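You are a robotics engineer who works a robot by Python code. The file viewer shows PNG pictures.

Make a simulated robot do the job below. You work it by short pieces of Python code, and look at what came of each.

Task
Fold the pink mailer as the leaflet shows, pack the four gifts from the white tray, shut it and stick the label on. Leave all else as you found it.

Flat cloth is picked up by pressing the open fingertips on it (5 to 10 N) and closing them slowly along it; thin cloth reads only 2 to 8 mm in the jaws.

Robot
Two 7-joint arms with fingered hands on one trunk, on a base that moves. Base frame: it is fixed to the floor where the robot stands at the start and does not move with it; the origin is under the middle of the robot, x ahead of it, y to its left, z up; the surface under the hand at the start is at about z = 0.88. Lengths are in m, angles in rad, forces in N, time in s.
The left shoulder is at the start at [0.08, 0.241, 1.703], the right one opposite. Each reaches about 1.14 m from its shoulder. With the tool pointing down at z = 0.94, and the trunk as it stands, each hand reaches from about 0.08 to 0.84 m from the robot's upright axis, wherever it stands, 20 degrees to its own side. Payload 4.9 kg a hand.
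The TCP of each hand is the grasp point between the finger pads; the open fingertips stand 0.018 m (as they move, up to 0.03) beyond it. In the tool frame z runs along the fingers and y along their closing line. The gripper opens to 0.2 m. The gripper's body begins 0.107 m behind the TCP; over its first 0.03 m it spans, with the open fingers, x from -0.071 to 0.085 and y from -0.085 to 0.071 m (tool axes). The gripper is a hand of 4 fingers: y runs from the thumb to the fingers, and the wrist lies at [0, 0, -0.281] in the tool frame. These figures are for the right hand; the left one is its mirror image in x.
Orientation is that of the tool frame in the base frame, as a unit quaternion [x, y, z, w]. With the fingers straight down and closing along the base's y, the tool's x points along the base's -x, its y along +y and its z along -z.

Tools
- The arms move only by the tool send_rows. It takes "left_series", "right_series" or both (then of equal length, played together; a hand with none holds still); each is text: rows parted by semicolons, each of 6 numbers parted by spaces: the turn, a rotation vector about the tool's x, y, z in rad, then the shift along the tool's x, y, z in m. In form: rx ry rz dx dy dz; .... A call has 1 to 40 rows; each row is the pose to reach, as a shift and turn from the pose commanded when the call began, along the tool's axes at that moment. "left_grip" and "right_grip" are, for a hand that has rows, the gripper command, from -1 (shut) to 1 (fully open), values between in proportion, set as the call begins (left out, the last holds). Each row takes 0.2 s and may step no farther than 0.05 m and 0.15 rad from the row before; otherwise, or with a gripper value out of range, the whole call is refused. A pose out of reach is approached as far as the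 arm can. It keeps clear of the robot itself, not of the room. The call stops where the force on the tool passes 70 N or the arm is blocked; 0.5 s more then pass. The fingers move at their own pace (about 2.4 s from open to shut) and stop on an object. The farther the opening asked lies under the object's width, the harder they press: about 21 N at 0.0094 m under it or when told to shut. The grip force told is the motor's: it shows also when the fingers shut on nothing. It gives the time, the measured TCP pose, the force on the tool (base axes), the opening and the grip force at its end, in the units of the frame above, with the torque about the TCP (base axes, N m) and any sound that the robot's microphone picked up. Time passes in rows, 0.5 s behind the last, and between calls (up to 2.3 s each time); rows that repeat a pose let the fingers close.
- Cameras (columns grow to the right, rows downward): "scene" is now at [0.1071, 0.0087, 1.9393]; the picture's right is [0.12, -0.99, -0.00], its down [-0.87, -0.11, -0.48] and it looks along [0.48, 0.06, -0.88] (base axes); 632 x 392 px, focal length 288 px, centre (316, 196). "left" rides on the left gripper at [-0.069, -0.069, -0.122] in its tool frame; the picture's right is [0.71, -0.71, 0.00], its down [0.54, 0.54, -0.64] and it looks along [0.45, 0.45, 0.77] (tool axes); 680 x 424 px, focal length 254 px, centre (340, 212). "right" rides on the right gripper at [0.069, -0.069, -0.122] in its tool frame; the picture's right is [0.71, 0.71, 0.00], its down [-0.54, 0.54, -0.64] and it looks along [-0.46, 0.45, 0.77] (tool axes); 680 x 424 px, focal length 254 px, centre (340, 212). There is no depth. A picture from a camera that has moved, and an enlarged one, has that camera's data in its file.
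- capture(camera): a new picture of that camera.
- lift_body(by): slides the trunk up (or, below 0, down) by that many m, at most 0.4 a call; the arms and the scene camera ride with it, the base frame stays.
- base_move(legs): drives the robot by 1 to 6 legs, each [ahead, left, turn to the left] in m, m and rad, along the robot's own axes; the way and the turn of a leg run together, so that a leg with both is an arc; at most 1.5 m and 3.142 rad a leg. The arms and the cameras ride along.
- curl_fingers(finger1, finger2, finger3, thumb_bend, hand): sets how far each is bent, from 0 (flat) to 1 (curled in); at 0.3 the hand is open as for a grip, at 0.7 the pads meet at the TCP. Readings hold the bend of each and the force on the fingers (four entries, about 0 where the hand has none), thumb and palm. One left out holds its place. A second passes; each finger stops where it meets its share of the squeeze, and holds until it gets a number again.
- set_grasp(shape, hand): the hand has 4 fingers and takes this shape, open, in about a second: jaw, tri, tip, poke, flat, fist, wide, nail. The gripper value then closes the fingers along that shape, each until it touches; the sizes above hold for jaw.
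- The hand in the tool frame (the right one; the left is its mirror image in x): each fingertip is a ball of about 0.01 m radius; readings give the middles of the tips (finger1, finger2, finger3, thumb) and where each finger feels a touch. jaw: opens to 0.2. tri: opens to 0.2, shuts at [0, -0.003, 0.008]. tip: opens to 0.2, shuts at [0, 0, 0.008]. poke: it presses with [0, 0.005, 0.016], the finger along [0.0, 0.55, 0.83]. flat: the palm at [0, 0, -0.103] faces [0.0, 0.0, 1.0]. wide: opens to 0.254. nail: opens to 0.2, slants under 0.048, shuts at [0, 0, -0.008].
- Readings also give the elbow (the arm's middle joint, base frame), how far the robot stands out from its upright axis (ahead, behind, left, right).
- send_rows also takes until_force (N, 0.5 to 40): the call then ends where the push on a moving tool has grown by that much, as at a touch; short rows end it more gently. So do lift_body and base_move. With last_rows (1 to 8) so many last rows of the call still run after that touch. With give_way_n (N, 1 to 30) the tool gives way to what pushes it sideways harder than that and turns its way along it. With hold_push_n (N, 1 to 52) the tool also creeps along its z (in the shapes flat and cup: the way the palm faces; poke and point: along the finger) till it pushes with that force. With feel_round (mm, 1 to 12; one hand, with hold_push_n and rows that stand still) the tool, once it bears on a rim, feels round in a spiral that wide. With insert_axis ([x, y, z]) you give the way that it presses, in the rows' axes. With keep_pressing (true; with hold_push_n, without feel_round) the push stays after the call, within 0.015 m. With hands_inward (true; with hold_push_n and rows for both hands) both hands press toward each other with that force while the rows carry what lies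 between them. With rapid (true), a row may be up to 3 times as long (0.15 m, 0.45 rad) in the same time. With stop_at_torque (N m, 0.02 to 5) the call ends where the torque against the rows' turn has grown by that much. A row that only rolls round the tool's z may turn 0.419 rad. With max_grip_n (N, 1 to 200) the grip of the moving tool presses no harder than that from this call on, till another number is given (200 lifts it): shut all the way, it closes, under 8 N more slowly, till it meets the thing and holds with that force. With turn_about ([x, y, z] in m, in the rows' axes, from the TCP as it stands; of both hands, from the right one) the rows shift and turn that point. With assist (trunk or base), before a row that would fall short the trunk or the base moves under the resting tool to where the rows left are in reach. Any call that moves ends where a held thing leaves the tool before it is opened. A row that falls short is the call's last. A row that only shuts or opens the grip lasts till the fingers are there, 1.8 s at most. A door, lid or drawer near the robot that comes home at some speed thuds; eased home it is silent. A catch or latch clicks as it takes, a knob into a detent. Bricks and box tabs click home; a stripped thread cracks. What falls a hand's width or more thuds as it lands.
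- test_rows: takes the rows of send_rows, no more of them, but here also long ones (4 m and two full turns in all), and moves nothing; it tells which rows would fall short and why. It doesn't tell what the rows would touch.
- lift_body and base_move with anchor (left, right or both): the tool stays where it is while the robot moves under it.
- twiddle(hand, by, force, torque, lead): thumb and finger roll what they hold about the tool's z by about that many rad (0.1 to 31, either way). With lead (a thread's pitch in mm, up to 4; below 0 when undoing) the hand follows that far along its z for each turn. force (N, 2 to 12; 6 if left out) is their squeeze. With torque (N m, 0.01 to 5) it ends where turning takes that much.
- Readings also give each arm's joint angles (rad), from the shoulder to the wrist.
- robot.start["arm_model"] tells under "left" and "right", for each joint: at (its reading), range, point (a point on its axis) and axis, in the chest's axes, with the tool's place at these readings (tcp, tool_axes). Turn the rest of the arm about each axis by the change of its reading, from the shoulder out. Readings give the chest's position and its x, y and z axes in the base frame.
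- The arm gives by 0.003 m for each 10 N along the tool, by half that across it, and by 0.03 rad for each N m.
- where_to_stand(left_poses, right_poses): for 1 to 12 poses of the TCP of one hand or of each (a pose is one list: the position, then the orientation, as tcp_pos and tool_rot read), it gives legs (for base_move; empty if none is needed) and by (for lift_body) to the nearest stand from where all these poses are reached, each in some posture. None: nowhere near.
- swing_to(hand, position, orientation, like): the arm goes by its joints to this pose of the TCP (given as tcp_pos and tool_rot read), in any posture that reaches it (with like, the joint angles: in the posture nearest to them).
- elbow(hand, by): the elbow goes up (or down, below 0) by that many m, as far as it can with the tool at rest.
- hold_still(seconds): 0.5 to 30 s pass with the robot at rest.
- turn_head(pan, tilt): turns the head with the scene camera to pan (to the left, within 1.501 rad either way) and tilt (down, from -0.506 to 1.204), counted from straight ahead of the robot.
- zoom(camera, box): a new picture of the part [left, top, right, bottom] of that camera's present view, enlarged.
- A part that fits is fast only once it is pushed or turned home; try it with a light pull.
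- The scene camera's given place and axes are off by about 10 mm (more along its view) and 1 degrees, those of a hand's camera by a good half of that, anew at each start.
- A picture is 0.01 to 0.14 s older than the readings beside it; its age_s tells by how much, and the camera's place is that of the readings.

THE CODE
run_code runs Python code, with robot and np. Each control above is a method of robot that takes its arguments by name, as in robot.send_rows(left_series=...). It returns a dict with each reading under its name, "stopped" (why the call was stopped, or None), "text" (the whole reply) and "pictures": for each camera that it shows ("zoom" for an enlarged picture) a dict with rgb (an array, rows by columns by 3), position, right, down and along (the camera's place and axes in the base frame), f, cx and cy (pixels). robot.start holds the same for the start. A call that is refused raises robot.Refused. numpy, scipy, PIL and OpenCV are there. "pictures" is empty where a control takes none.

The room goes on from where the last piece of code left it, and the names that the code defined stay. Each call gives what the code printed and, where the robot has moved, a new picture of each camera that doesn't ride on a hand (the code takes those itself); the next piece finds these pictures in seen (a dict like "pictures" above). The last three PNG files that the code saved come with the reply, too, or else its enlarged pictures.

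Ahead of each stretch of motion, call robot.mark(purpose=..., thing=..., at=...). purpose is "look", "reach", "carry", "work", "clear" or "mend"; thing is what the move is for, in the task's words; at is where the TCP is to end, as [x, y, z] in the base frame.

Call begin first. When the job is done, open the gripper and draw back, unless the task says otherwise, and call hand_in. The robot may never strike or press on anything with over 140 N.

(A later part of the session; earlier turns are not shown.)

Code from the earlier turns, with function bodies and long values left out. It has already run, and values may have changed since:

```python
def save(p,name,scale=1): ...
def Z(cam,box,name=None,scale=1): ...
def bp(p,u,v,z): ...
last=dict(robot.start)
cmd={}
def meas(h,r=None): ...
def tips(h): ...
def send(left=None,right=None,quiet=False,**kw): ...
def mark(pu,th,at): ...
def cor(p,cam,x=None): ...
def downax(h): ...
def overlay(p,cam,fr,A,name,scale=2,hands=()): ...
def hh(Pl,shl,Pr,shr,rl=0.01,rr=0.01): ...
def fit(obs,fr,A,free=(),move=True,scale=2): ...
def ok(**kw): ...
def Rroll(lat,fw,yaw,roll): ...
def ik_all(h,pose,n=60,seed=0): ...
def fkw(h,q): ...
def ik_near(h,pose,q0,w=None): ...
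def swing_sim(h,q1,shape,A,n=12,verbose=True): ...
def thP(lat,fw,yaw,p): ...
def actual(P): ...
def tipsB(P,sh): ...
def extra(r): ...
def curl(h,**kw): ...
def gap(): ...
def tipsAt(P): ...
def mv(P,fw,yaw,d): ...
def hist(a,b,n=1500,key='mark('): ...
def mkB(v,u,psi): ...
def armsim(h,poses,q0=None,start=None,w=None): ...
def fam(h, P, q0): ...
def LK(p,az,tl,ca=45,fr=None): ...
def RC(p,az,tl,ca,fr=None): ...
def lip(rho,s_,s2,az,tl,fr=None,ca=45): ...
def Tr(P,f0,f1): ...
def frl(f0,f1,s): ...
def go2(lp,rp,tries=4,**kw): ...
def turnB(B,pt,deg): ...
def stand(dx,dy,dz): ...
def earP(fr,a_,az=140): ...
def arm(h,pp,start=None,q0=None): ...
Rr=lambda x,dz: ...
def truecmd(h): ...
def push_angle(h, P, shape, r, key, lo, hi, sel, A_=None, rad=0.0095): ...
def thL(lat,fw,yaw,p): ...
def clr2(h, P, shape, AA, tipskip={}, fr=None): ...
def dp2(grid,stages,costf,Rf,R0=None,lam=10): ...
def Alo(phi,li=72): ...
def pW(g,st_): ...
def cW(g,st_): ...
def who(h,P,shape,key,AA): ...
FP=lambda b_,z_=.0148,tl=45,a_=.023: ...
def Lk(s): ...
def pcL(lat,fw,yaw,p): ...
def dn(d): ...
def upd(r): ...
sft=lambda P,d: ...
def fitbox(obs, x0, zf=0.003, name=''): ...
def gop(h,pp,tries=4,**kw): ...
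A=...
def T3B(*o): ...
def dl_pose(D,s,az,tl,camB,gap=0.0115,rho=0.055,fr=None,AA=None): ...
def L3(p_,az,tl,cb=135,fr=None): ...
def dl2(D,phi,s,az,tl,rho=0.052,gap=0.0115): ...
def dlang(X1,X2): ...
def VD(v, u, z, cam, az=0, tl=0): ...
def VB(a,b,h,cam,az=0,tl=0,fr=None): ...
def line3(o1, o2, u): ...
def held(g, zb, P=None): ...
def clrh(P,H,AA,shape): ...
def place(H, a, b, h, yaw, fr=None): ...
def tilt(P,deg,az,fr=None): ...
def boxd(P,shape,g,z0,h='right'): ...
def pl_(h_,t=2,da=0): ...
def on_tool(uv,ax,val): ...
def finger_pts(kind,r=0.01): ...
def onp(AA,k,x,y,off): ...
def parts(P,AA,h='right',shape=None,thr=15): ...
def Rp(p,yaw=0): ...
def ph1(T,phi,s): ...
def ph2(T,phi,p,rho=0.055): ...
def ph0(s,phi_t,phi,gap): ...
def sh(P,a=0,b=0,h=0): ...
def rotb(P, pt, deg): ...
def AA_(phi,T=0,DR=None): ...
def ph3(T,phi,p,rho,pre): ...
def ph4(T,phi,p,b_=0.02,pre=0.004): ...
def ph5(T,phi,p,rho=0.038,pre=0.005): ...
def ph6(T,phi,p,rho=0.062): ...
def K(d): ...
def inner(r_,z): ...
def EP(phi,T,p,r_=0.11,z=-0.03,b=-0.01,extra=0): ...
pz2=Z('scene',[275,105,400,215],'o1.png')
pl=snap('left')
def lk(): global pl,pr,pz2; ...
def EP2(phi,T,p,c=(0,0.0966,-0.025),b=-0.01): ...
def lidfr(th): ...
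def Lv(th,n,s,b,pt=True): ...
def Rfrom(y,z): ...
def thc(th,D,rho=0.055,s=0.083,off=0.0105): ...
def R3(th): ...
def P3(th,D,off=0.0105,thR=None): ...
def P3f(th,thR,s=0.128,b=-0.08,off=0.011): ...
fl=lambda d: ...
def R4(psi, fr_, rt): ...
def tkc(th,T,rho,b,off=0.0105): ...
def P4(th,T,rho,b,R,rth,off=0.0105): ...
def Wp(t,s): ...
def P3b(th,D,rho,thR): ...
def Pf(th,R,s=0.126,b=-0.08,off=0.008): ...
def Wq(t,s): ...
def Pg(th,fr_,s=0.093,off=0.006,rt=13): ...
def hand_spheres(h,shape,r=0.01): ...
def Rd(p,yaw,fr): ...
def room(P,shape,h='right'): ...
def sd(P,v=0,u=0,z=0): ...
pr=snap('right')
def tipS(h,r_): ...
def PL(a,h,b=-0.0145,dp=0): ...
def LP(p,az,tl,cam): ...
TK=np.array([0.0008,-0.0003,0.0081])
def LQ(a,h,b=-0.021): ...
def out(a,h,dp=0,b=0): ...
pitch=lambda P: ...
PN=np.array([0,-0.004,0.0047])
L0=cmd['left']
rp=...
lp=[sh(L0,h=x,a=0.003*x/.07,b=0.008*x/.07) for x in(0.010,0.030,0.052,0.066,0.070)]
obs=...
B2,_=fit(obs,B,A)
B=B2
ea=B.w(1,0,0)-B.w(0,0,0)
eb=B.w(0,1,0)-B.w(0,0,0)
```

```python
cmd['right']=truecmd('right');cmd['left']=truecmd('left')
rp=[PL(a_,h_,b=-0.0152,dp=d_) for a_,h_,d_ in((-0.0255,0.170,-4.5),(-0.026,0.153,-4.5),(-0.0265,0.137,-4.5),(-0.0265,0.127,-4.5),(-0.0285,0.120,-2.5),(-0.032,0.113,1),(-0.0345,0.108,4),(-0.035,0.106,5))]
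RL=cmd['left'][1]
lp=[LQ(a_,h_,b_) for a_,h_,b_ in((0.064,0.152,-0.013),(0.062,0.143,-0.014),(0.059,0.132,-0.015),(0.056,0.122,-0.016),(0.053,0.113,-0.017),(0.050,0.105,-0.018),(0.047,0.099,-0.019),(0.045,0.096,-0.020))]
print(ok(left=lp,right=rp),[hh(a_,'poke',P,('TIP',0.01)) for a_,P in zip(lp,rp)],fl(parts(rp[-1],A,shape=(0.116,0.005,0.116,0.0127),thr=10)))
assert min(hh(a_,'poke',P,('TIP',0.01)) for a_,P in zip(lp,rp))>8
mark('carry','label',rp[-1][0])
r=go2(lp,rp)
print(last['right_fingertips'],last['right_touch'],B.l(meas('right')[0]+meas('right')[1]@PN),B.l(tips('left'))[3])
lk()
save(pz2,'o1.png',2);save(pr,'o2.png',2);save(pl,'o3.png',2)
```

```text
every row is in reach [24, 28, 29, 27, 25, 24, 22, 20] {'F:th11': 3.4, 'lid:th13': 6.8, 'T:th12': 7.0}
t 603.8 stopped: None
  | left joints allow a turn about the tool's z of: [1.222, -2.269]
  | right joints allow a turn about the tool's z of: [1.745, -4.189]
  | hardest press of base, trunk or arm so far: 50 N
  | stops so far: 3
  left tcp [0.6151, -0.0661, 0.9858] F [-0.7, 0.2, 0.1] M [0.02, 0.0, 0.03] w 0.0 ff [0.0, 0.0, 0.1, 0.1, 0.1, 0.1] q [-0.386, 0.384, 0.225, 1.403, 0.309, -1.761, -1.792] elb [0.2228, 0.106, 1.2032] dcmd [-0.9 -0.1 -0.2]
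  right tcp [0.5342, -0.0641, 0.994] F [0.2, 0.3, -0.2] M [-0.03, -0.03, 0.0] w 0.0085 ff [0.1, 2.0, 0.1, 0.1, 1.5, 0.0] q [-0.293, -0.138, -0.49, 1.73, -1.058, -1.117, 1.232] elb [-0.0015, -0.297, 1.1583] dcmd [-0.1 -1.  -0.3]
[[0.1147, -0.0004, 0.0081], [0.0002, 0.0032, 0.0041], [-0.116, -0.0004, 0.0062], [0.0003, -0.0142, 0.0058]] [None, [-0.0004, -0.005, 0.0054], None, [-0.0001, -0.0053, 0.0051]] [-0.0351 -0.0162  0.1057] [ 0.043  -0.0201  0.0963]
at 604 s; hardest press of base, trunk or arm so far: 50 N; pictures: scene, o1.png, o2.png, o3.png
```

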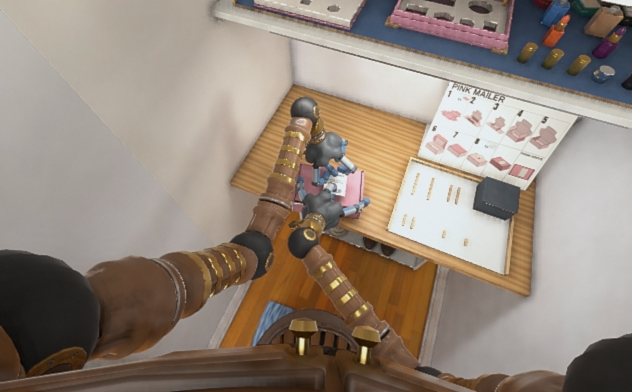

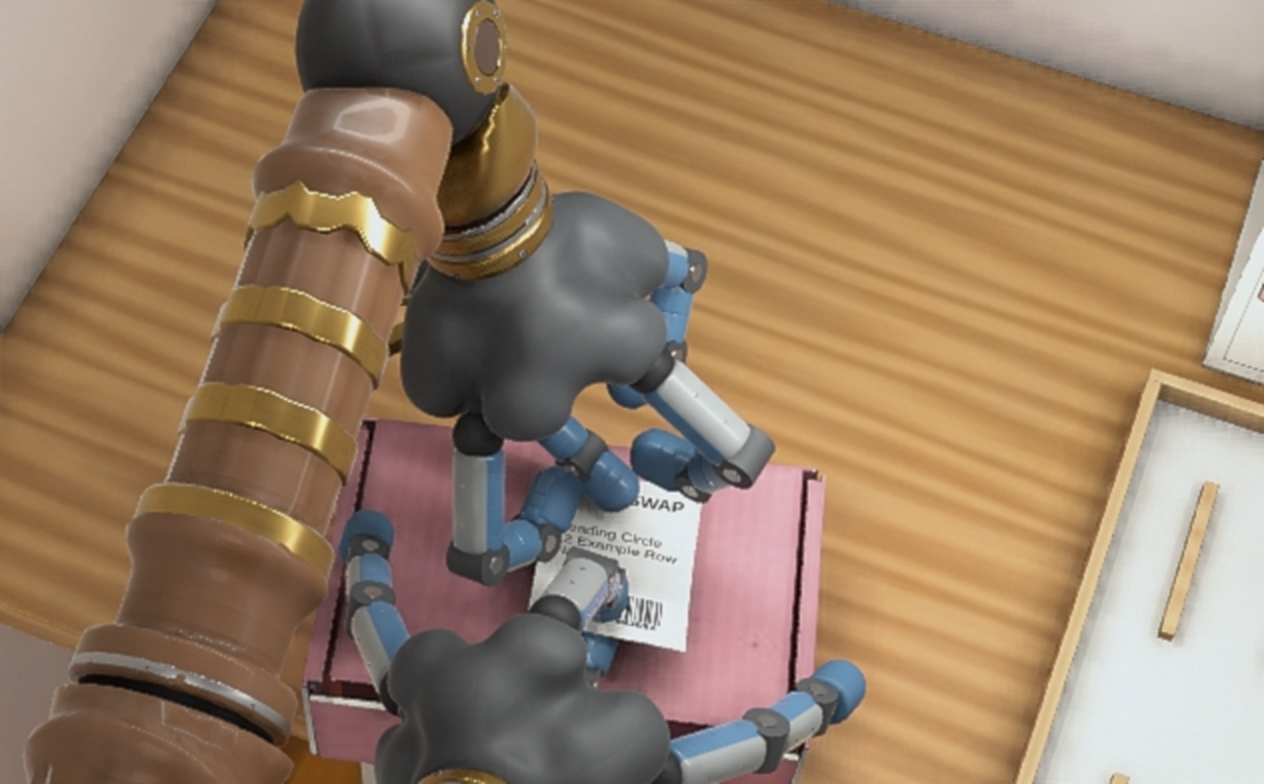

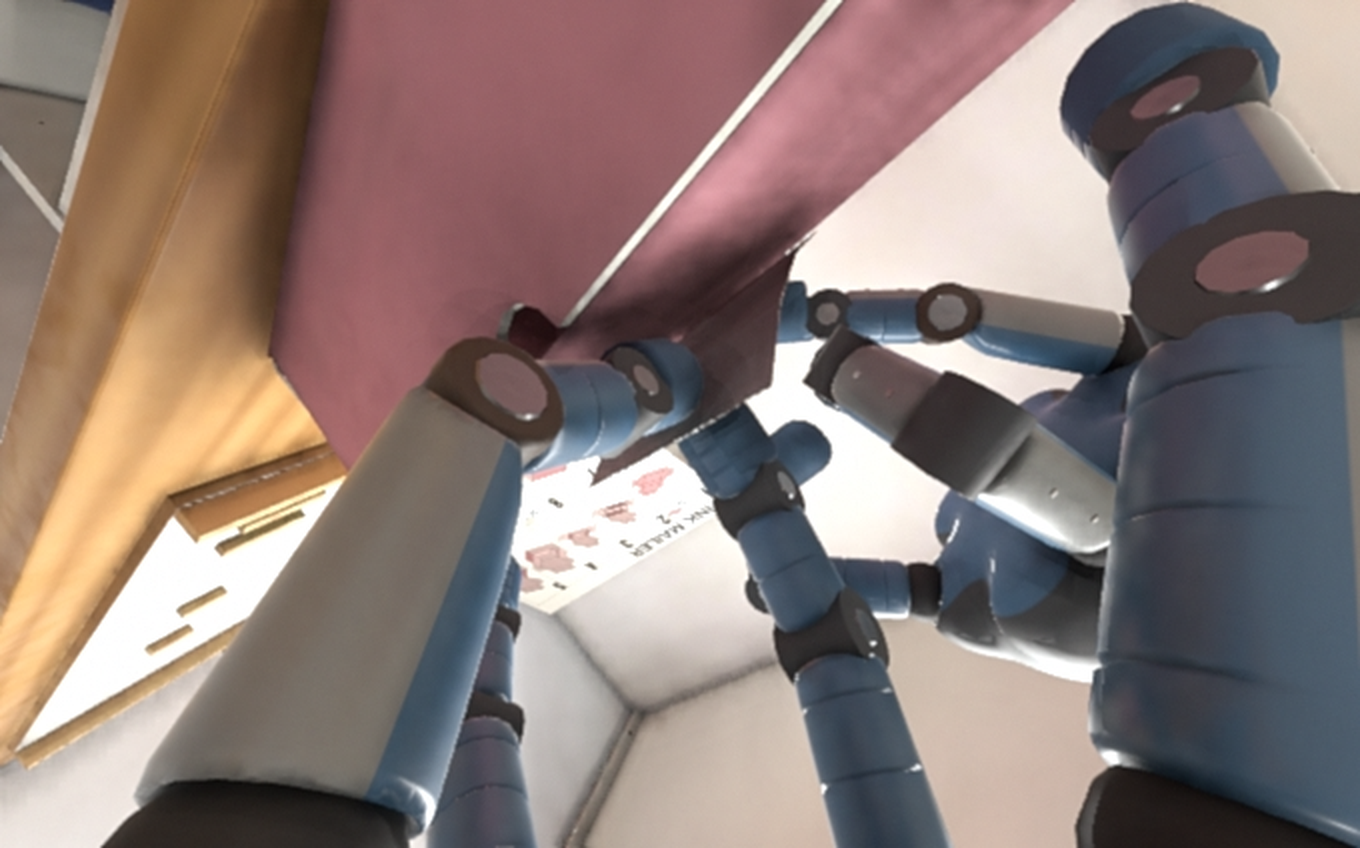

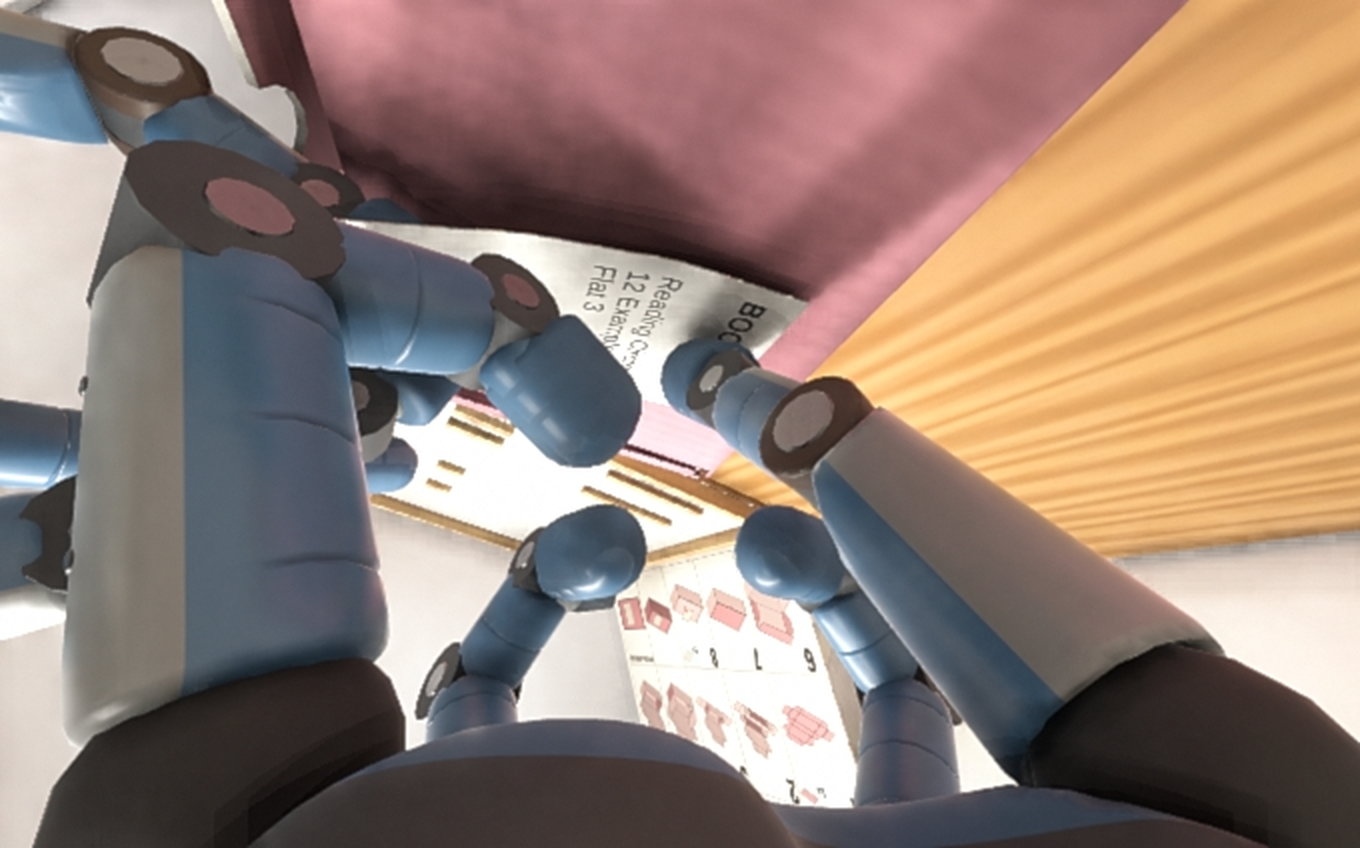

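```python
FLp=B.l(bp(cor(pl,'left'),808/2,301/2,B.o[2]+0.0775));print('FL',FLp,'NR',T3B((pz2,'scene',684,651),(pr,'right',591,485)))
assert abs(FLp[0]-0.061)<0.005 and abs(FLp[1]-0.017)<0.006
mark('work','label (press it on)',LQ(0.044,0.087)[0])
r=send(left=[LQ(0.0445,0.091),LQ(0.0445,0.088)],quiet=True)
r=send(left=[cmd['left']]*7,hold_push_n=10,keep_pressing=True,insert_axis=downax('left'))
print('poke',B.l(tips('left'))[3])
C=cmd['right']
mark('clear','label',sh(C,a=-0.04)[0])
r=send(right=[sh(C,h=0.002)],right_grip=-0.84)
print(last['right_fingertips'],last['right_touch'],B.l(tips('right'))[[1,3]],last['left_force'])
lk()
save(pz2,'o1.png',2);save(pr,'o2.png',2);save(pl,'o3.png',2)
```

```text
FL [0.0639 0.0119 0.0775] NR (array([-0.0479, -0.0589,  0.1055]), array([0.0004, 0.0004]))
t 606.6 stopped: None
  | left joints allow a turn about the tool's z of: [1.222, -2.094]
  | hardest press of base, trunk or arm so far: 50 N
  | stops so far: 3
  left tcp [0.6147, -0.0674, 0.9753] F [-1.3, 1.5, 11.9] M [-0.06, 0.13, -0.01] w 0.0 ff [0.1, 0.1, 0.0, 0.1, 11.8, 0.0] q [-0.38, 0.382, 0.222, 1.375, 0.311, -1.735, -1.803] elb [0.2223, 0.1048, 1.2043] dcmd [0. 0. 0.]
poke [ 0.041  -0.0236  0.0885]
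t 607.3 stopped: None
  | right joints allow a turn about the tool's z of: [1.745, -4.189]
  | hardest press of base, trunk or arm so far: 50 N
  | stops so far: 3
  right tcp [0.5338, -0.0653, 0.9961] F [0.1, -0.2, -0.4] M [0.03, -0.02, 0.0] w 0.0114 ff [0.1, 0.0, 0.0, 0.0, 1.0, 0.0] q [-0.293, -0.136, -0.49, 1.731, -1.054, -1.119, 1.229] elb [0.0024, -0.2943, 1.1568] dcmd [-0.5 -2.2 -0.2]
[[0.1147, -0.0004, 0.0081], [-0.0002, 0.0061, 0.0039], [-0.116, -0.0004, 0.0062], [0.0006, -0.0162, 0.0061]] [None, None, None, [0.0011, -0.0065, 0.0061]] [[-0.0315 -0.0184  0.1171]
 [-0.0399 -0.0161  0.0964]] [-3.5, 1.5, 11.6]
at 607 s; hardest press of base, trunk or arm so far: 50 N; pictures: scene, o1.png, o2.png, o3.png
```

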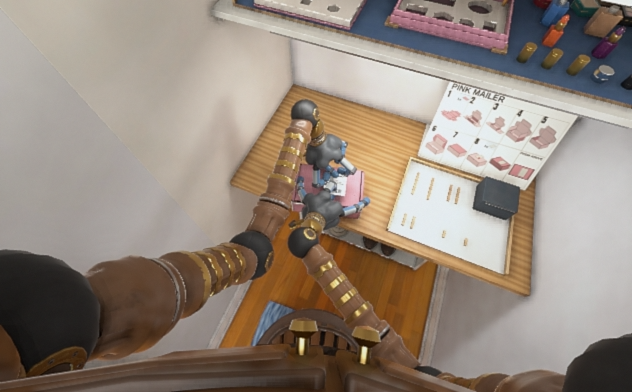

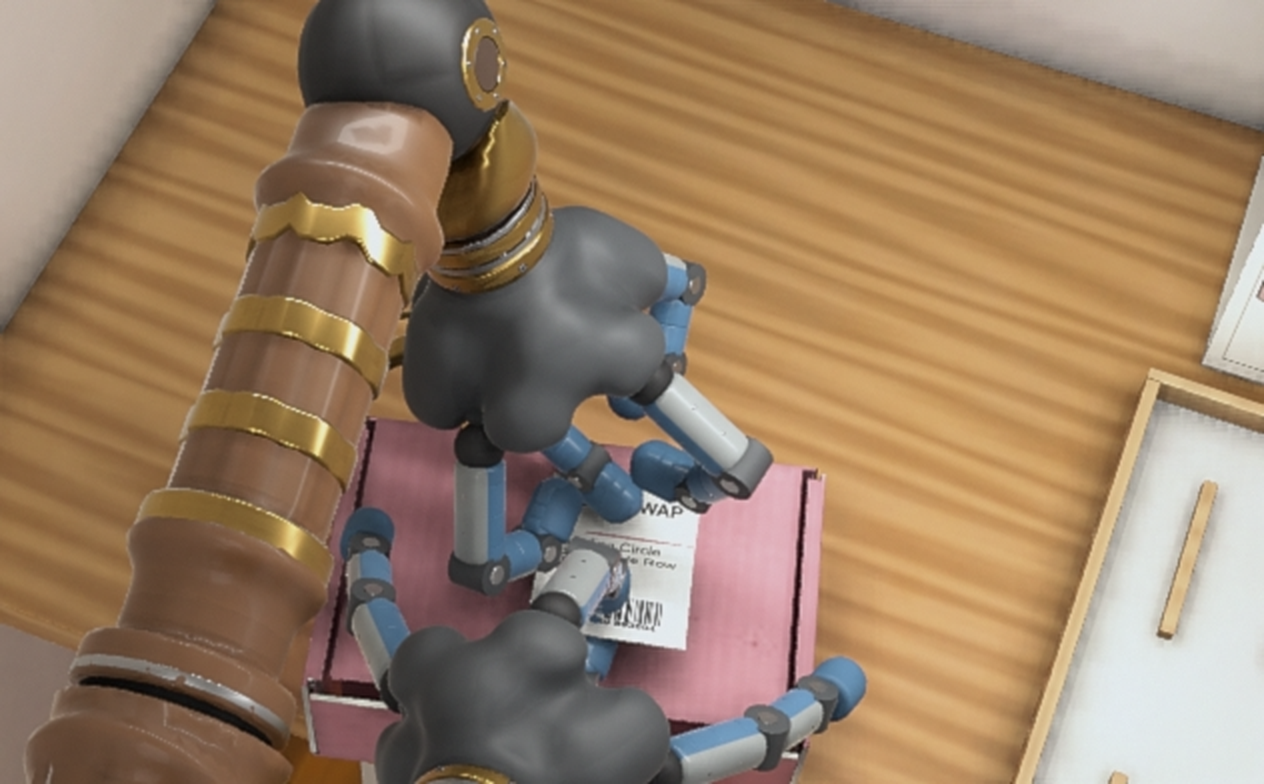

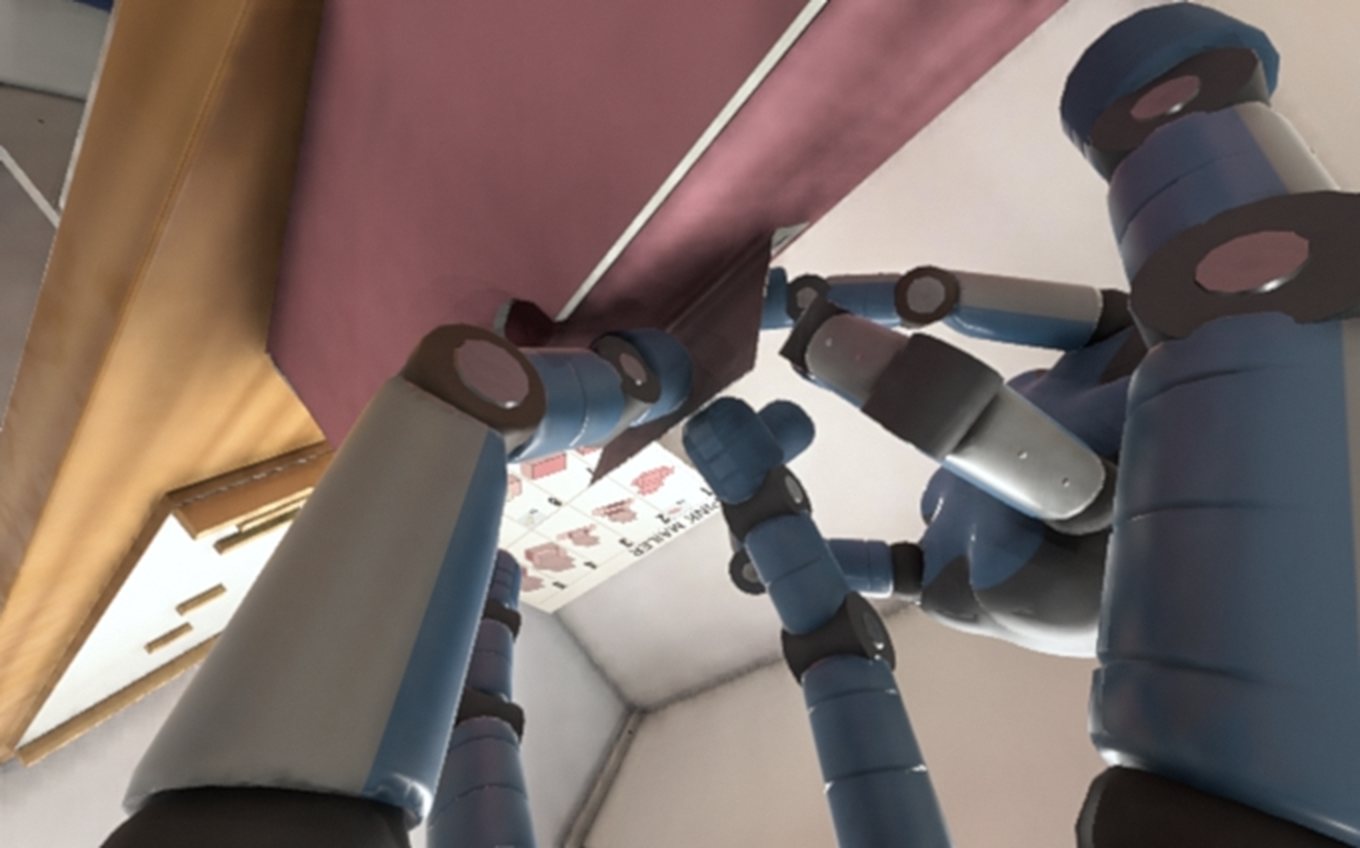

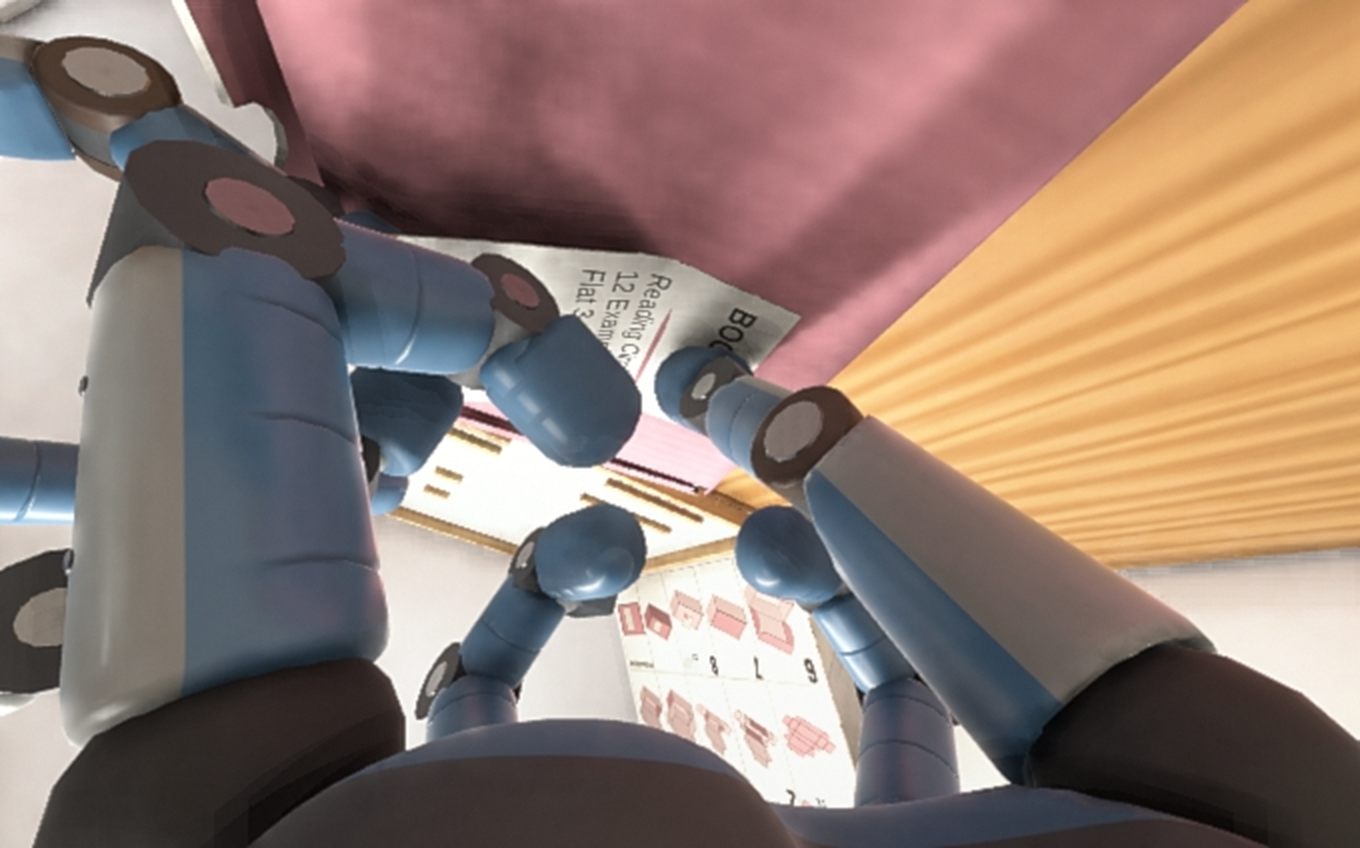

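```python
C=cmd['right']
rp=[sh(C,a=-x,h=y) for x,y in((0.004,0.0005),(0.009,0.001),(0.014,0.001),(0.019,0.001),(0.024,0.001),(0.029,0.001))]
print(ok(right=rp),[fl(parts(P,A,shape=(0.14,0.017,0.14,0.017),thr=5)) for P in rp])
r=send(right=rp,until_force=3)
print(last['right_fingertips'],last['right_touch'],B.l(tips('right'))[[1,3]],last['left_force'],B.l(tips('left'))[3])
lk()
save(pz2,'o1.png',2);save(pr,'o2.png',2);save(pl,'o3.png',2)
```

```text
every row is in reach [{'F:th12': 2.9}, {'F:th12': 4.1}, {'F:th13': 4.2}, {'F:th13': 4.9}, {}, {}]
t 608.4 stopped: stopped in row 2 (right hand): the force on the tool changed by as much as was asked; the commanded pose now lies on the row's line, as far along as the tool got
  | right joints allow a turn about the tool's z of: [1.745, -4.189]
  | hardest press of base, trunk or arm so far: 50 N
  | stops so far: 3
  | stopped in row 2 (right hand): the force on the tool changed by as much as was asked; the commanded pose now lies on the row's line, as far along as the tool got
  right tcp [0.5358, -0.0646, 0.9965] F [0.6, 0.2, -0.7] M [0.03, -0.03, -0.06] w 0.0154 ff [0.0, 0.0, 0.1, 0.0, 0.6, 0.0] q [-0.293, -0.136, -0.49, 1.733, -1.054, -1.119, 1.227] elb [0.0024, -0.2943, 1.1568] dcmd [0. 0. 0.]
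[[0.1147, -0.0004, 0.0081], [-0.0002, 0.0071, 0.0046], [-0.116, -0.0004, 0.0062], [0.0006, -0.0162, 0.0061]] [None, None, None, [0.0012, -0.0072, 0.0057]] [[-0.0284 -0.0179  0.1181]
 [-0.0379 -0.0154  0.0968]] [-2.3, -1.2, 11.5] [ 0.0432 -0.0213  0.0893]
at 608 s; hardest press of base, trunk or arm so far: 50 N; pictures: scene, o1.png, o2.png, o3.png
```

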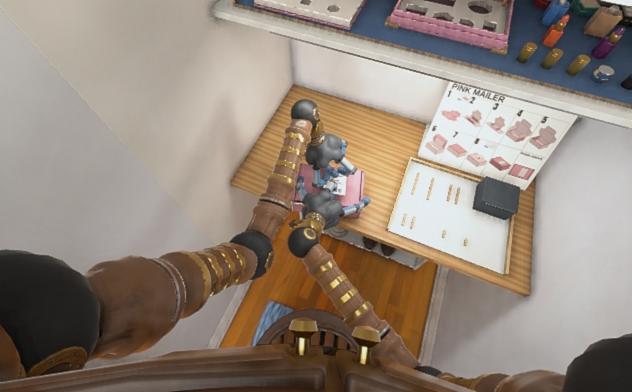

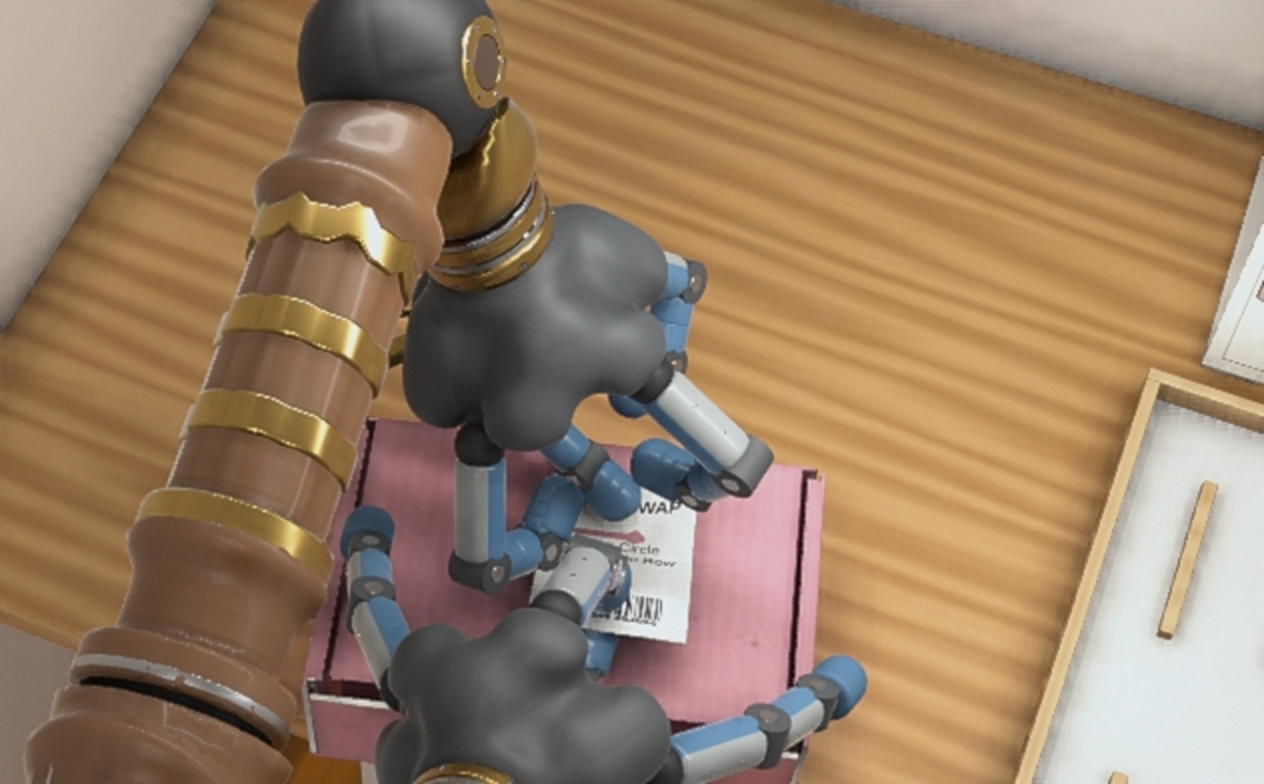

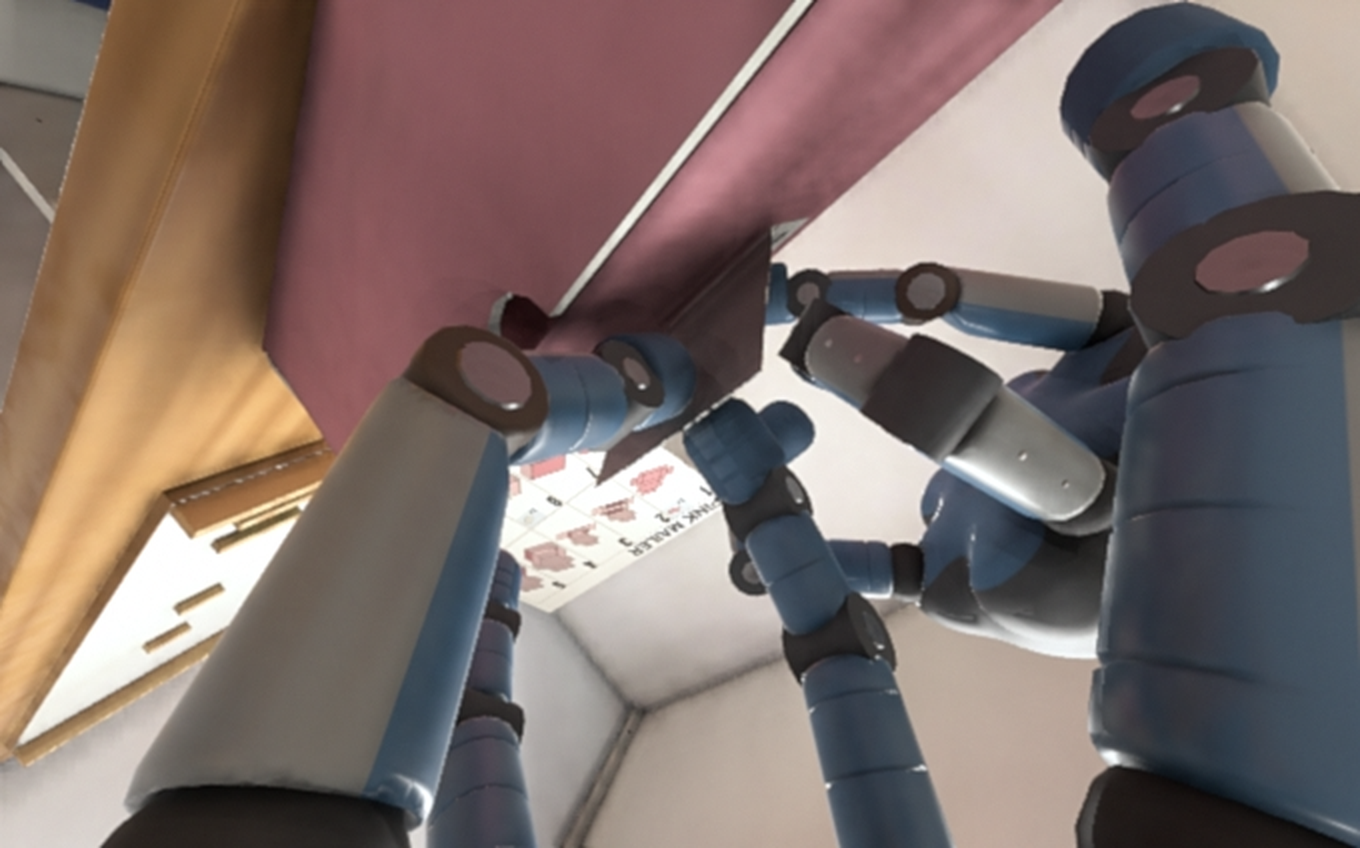

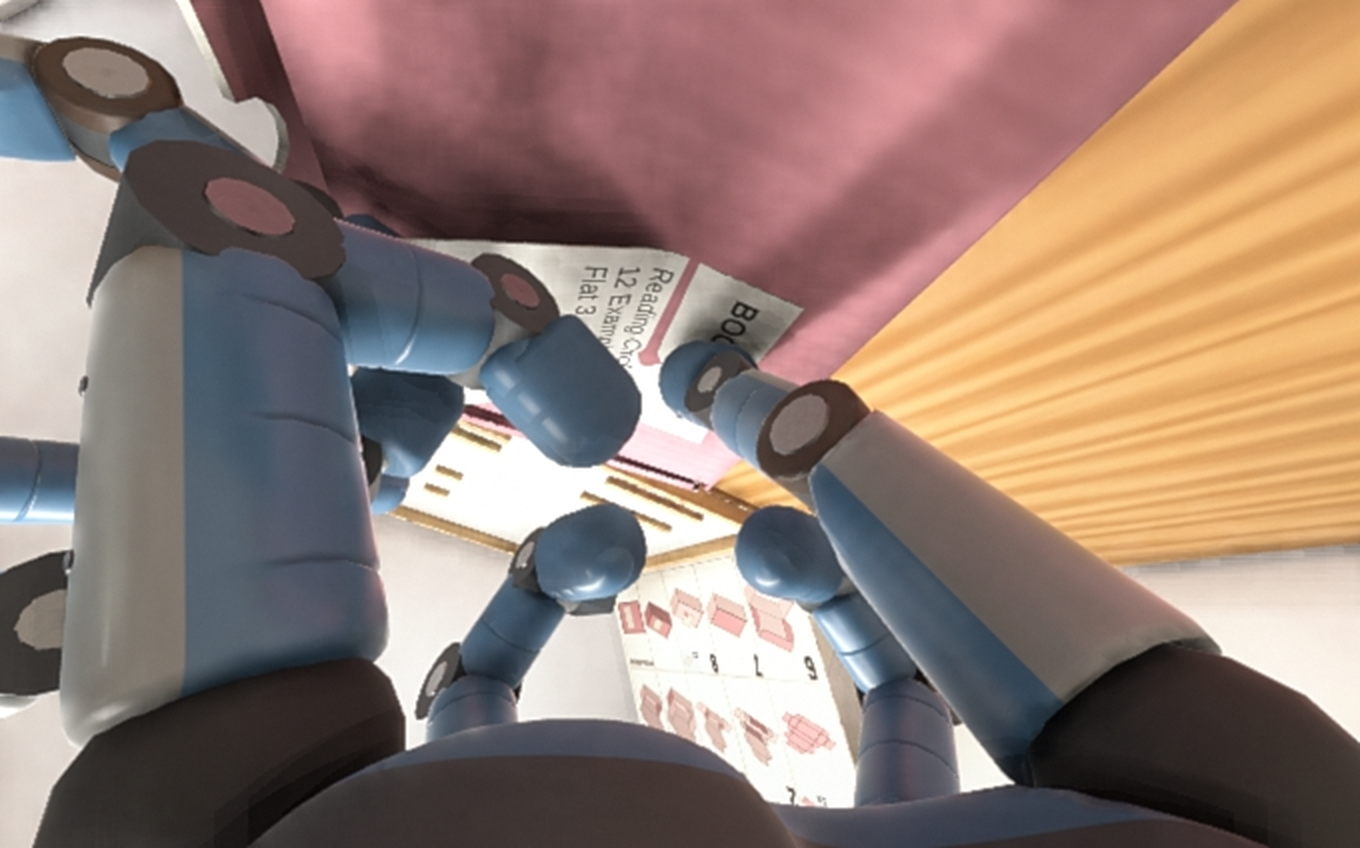

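```python
cmd['left']=truecmd('left')
mark('work','label (press it on)',cmd['left'][0])
r=send(left=[cmd['left']]*5,hold_push_n=18,keep_pressing=True,insert_axis=downax('left'))
print(B.l(tips('left'))[3],last['right_fingertips'],last['right_touch'],last['right_finger forces'],last['right_force'])
cmd['right']=truecmd('right');C=cmd['right']
rp=[sh(C,a=-x,h=y) for x,y in((0.002,0.001),(0.005,0.002),(0.008,0.002),(0.011,0.002),(0.014,0.002))]
mark('clear','label',sh(C,a=-0.04)[0])
r=send(right=rp,until_force=8,right_grip=-0.78)
print(last['right_fingertips'],last['right_touch'],B.l(tips('right'))[[1,3]],last['left_force'],B.l(tips('left'))[3])
lk()
save(pz2,'o1.png',2);save(pr,'o2.png',2);save(pl,'o3.png',2)
```

```text
t 609.6 stopped: None
  | left joints allow a turn about the tool's z of: [1.222, -1.92]
  | hardest press of base, trunk or arm so far: 50 N
  | stops so far: 3
  left tcp [0.6164, -0.0659, 0.9775] F [-1.3, 1.0, 17.2] M [-0.07, 0.16, 0.0] w 0.0 ff [0.0, 0.0, 0.0, 0.0, 17.7, 0.0] q [-0.379, 0.386, 0.222, 1.375, 0.314, -1.737, -1.803] elb [0.2209, 0.1047, 1.2054] dcmd [0. 0. 0.]
[ 0.0435 -0.0218  0.0886] [[0.1147, -0.0004, 0.0081], [-0.0002, 0.0071, 0.0046], [-0.116, -0.0004, 0.0062], [-0.0007, -0.0168, 0.0062]] [None, None, None, [0.0015, -0.0078, 0.0062]] [0.0, 0.0, 0.1, 0.0, 0.5, 0.1] [-0.4, 0.1, -0.8]
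t 611.0 stopped: stopped in row 4 (right hand): the force on the tool changed by as much as was asked; the commanded pose now lies on the row's line, as far along as the tool got
  | right joints allow a turn about the tool's z of: [1.745, -4.189]
  | hardest press of base, trunk or arm so far: 50 N
  | stops so far: 3
  | stopped in row 4 (right hand): the force on the tool changed by as much as was asked; the commanded pose now lies on the row's line, as far along as the tool got
  right tcp [0.5315, -0.0642, 0.9986] F [1.1, -0.4, 0.3] M [0.01, 0.0, 0.04] w 0.027 ff [0.0, 0.0, 0.1, 0.0, 0.5, 0.0] q [-0.295, -0.145, -0.492, 1.742, -1.061, -1.122, 1.232] elb [-0.0007, -0.2964, 1.154] dcmd [0. 0. 0.]
[[0.1462, 0.0, -0.0134], [-0.0004, 0.0203, 0.0079], [-0.1464, -0.0005, -0.0132], [-0.0006, -0.0266, 0.0077]] [None, None, None, [0.0, -0.0165, 0.0075]] [[-0.0238 -0.0196  0.1302]
 [-0.0458 -0.0155  0.089 ]] [-2.6, -0.8, 18.6] [ 0.044  -0.0203  0.0888]
at 611 s; hardest press of base, trunk or arm so far: 50 N; pictures: scene, o1.png, o2.png, o3.png
```

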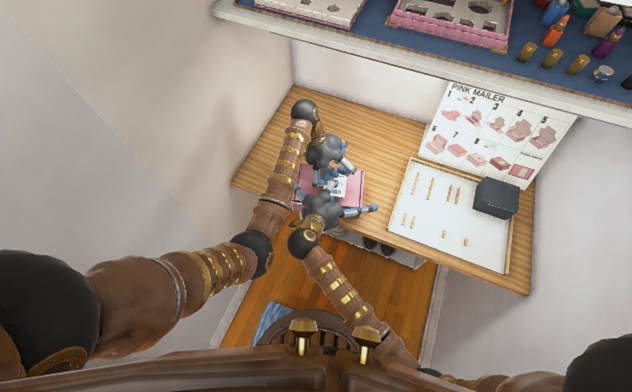

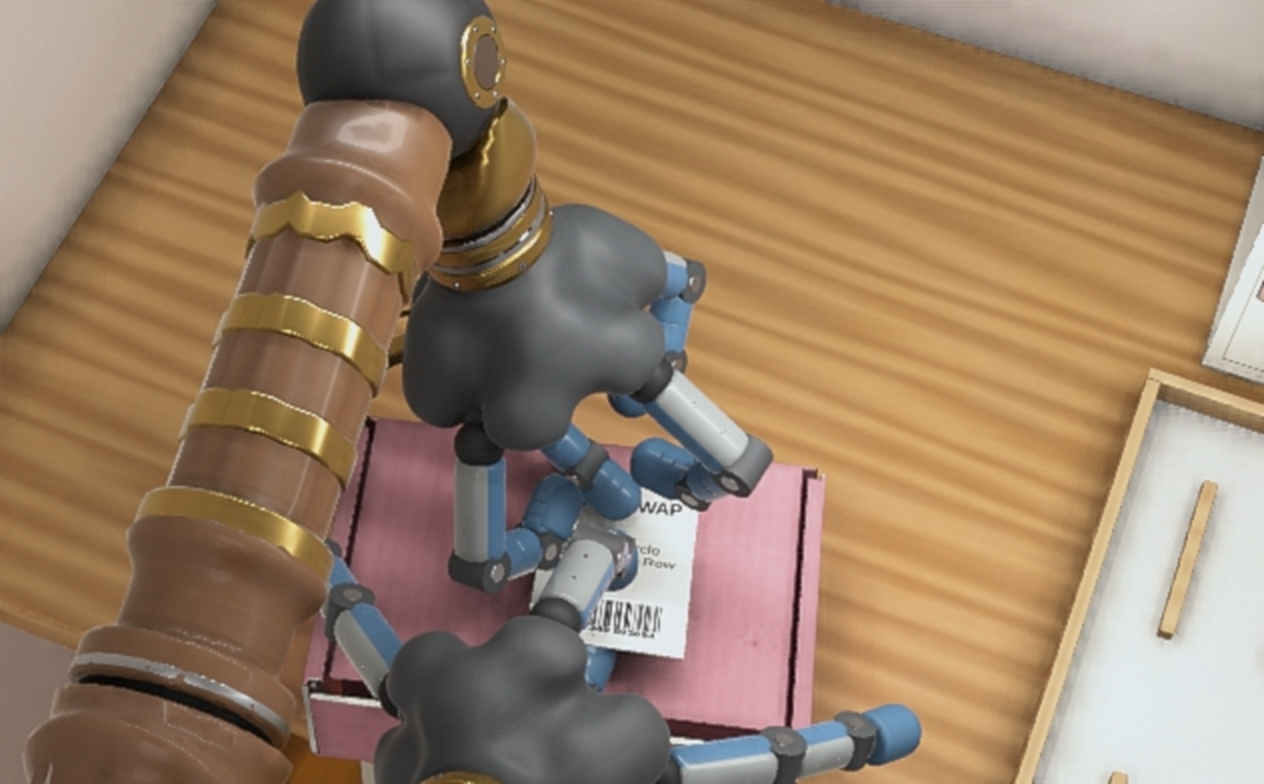

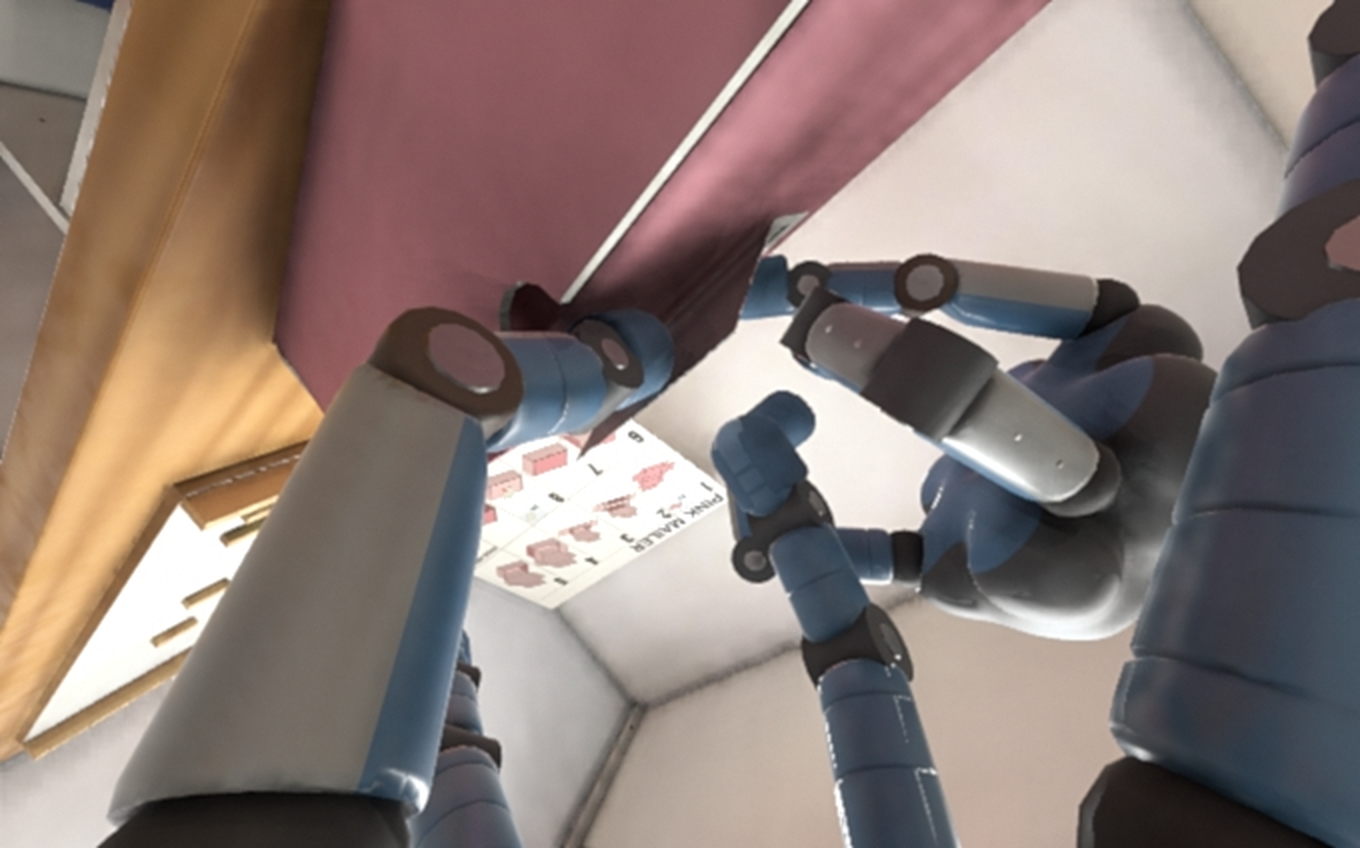

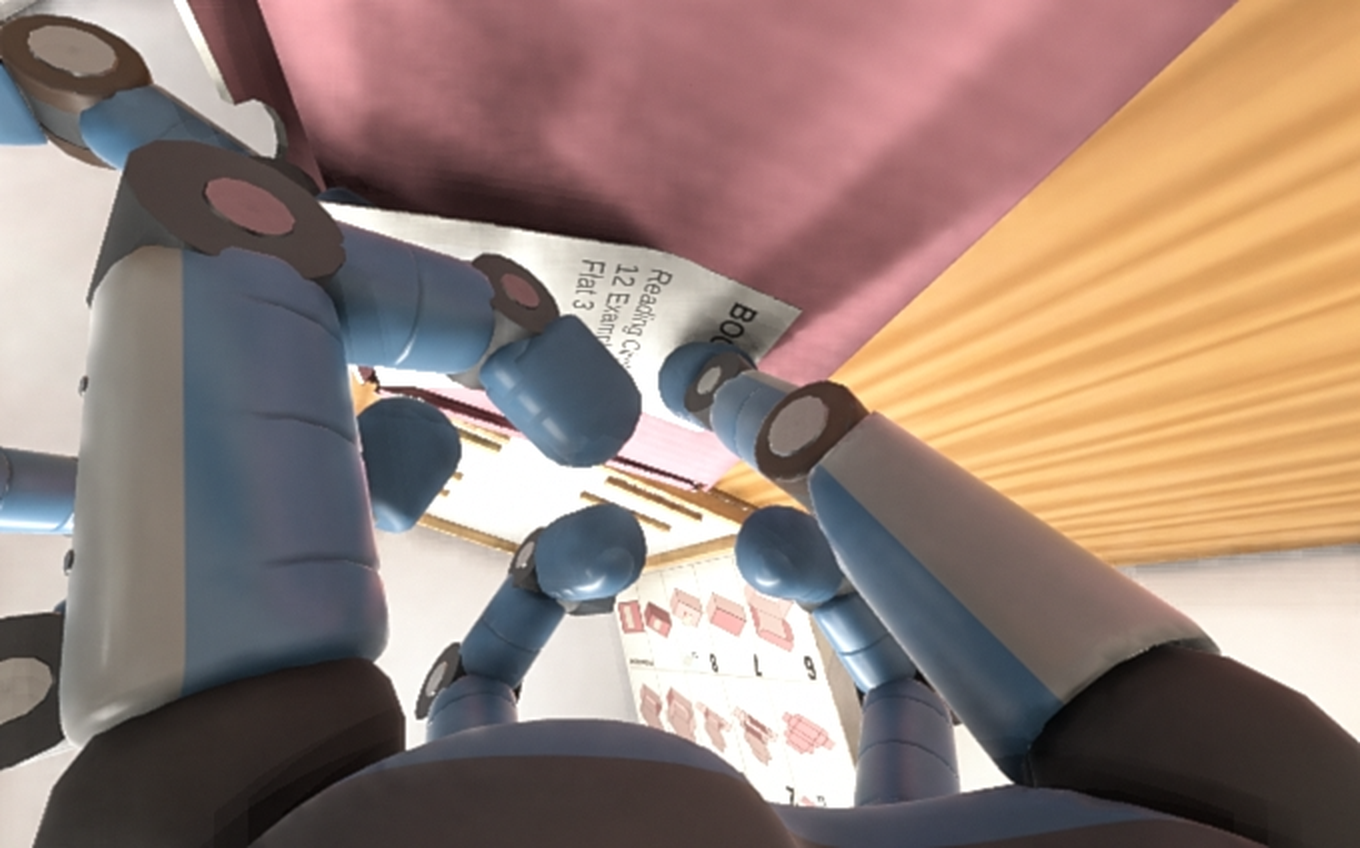

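```python
prz=Z('right',[230,100,420,250],'z2.png',2)
plz=Z('left',[100,40,260,160],'z3.png',2)
pzz=Z('scene',[315,180,360,215],'z1.png',2)
print('NR',T3B((pz2,'scene',682,658),(pr,'right',581,456)))
Pm=meas('right');print('touch',B.l(Pm[0]+Pm[1]@np.array(last['right_touch'][3])),fl(parts(Pm,A,shape=(0.146,0.02,0.146,0.0266),thr=10)))
print(r['text'][-1500:])
```

```text
NR (array([-0.05  , -0.0585,  0.1006]), array([0.0006, 0.0006]))
touch [-0.0412 -0.0158  0.098 ] {'F:th12': -3.1, 'lid:th13': 0.1, 'T:th13': 0.1}
left_finger forces: [0.0, 0.0, 0.1, 0.0, 18.1, 0.0]
left_fingertips: [[-0.0342, 0.0, -0.0393], [0.0001, 0.0339, -0.0381], [0.0336, 0.0003, -0.0374], [-0.0001, 0.0005, 0.0072]]
left_touch: [-, -, -, [-0.0064, -0.0002, 0.0188]]
left_joint angles: [-0.38, 0.386, 0.222, 1.375, 0.314, -1.738, -1.801]
left_elbow: [0.2209, 0.1047, 1.2054]
right_tcp_pos: [0.5315, -0.0642, 0.9986]
right_tool_rot: [0.671, 0.535, 0.311, 0.408]
right_force: [1.1, -0.4, 0.3]
right_moment: [0.01, 0.0, 0.04]
right_grip_width: 0.027
right_grip_force: 0.1
right_shape: tip
right_bend: [0.0, 0.66, 0.0, 0.64]
right_finger forces: [0.0, 0.0, 0.1, 0.0, 0.5, 0.0]
right_fingertips: [[0.1462, 0.0, -0.0134], [-0.0004, 0.0203, 0.0079], [-0.1464, -0.0005, -0.0132], [-0.0006, -0.0266, 0.0077]]
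right_touch: [-, -, -, [0.0, -0.0165, 0.0075]]
right_joint angles: [-0.295, -0.145, -0.492, 1.742, -1.061, -1.122, 1.232]
right_elbow: [-0.0007, -0.2964, 1.154]
right joints allow a turn about the tool's z of: [1.745, -4.189]
trunk travel left (down, up): [-0.621, 0.219]
robot x, y, heading: [-0.053, -0.0685, 0.007]
stands out: [0.772, 0.3, 0.343, 0.338]
chest position: [-0.0479, -0.0682, 1.603]
chest axes: [[1.0, 0.0035, -0.0016], [-0.0035, 1.0, -0.0001], [0.0016, 0.0001, 1.0]]
head pan, tilt: [0.122, 1.065]
hardest press of base, trunk or arm so far: 50 N
stops so far: 3
stopped in row 4 (right hand): the force on the tool changed by as much as was asked; the commanded pose now lies on the row's line, as far along as the tool got
at 611 s; hardest press of base, trunk or arm so far: 50 N; pictures: z2.png, z3.png, z1.png
```

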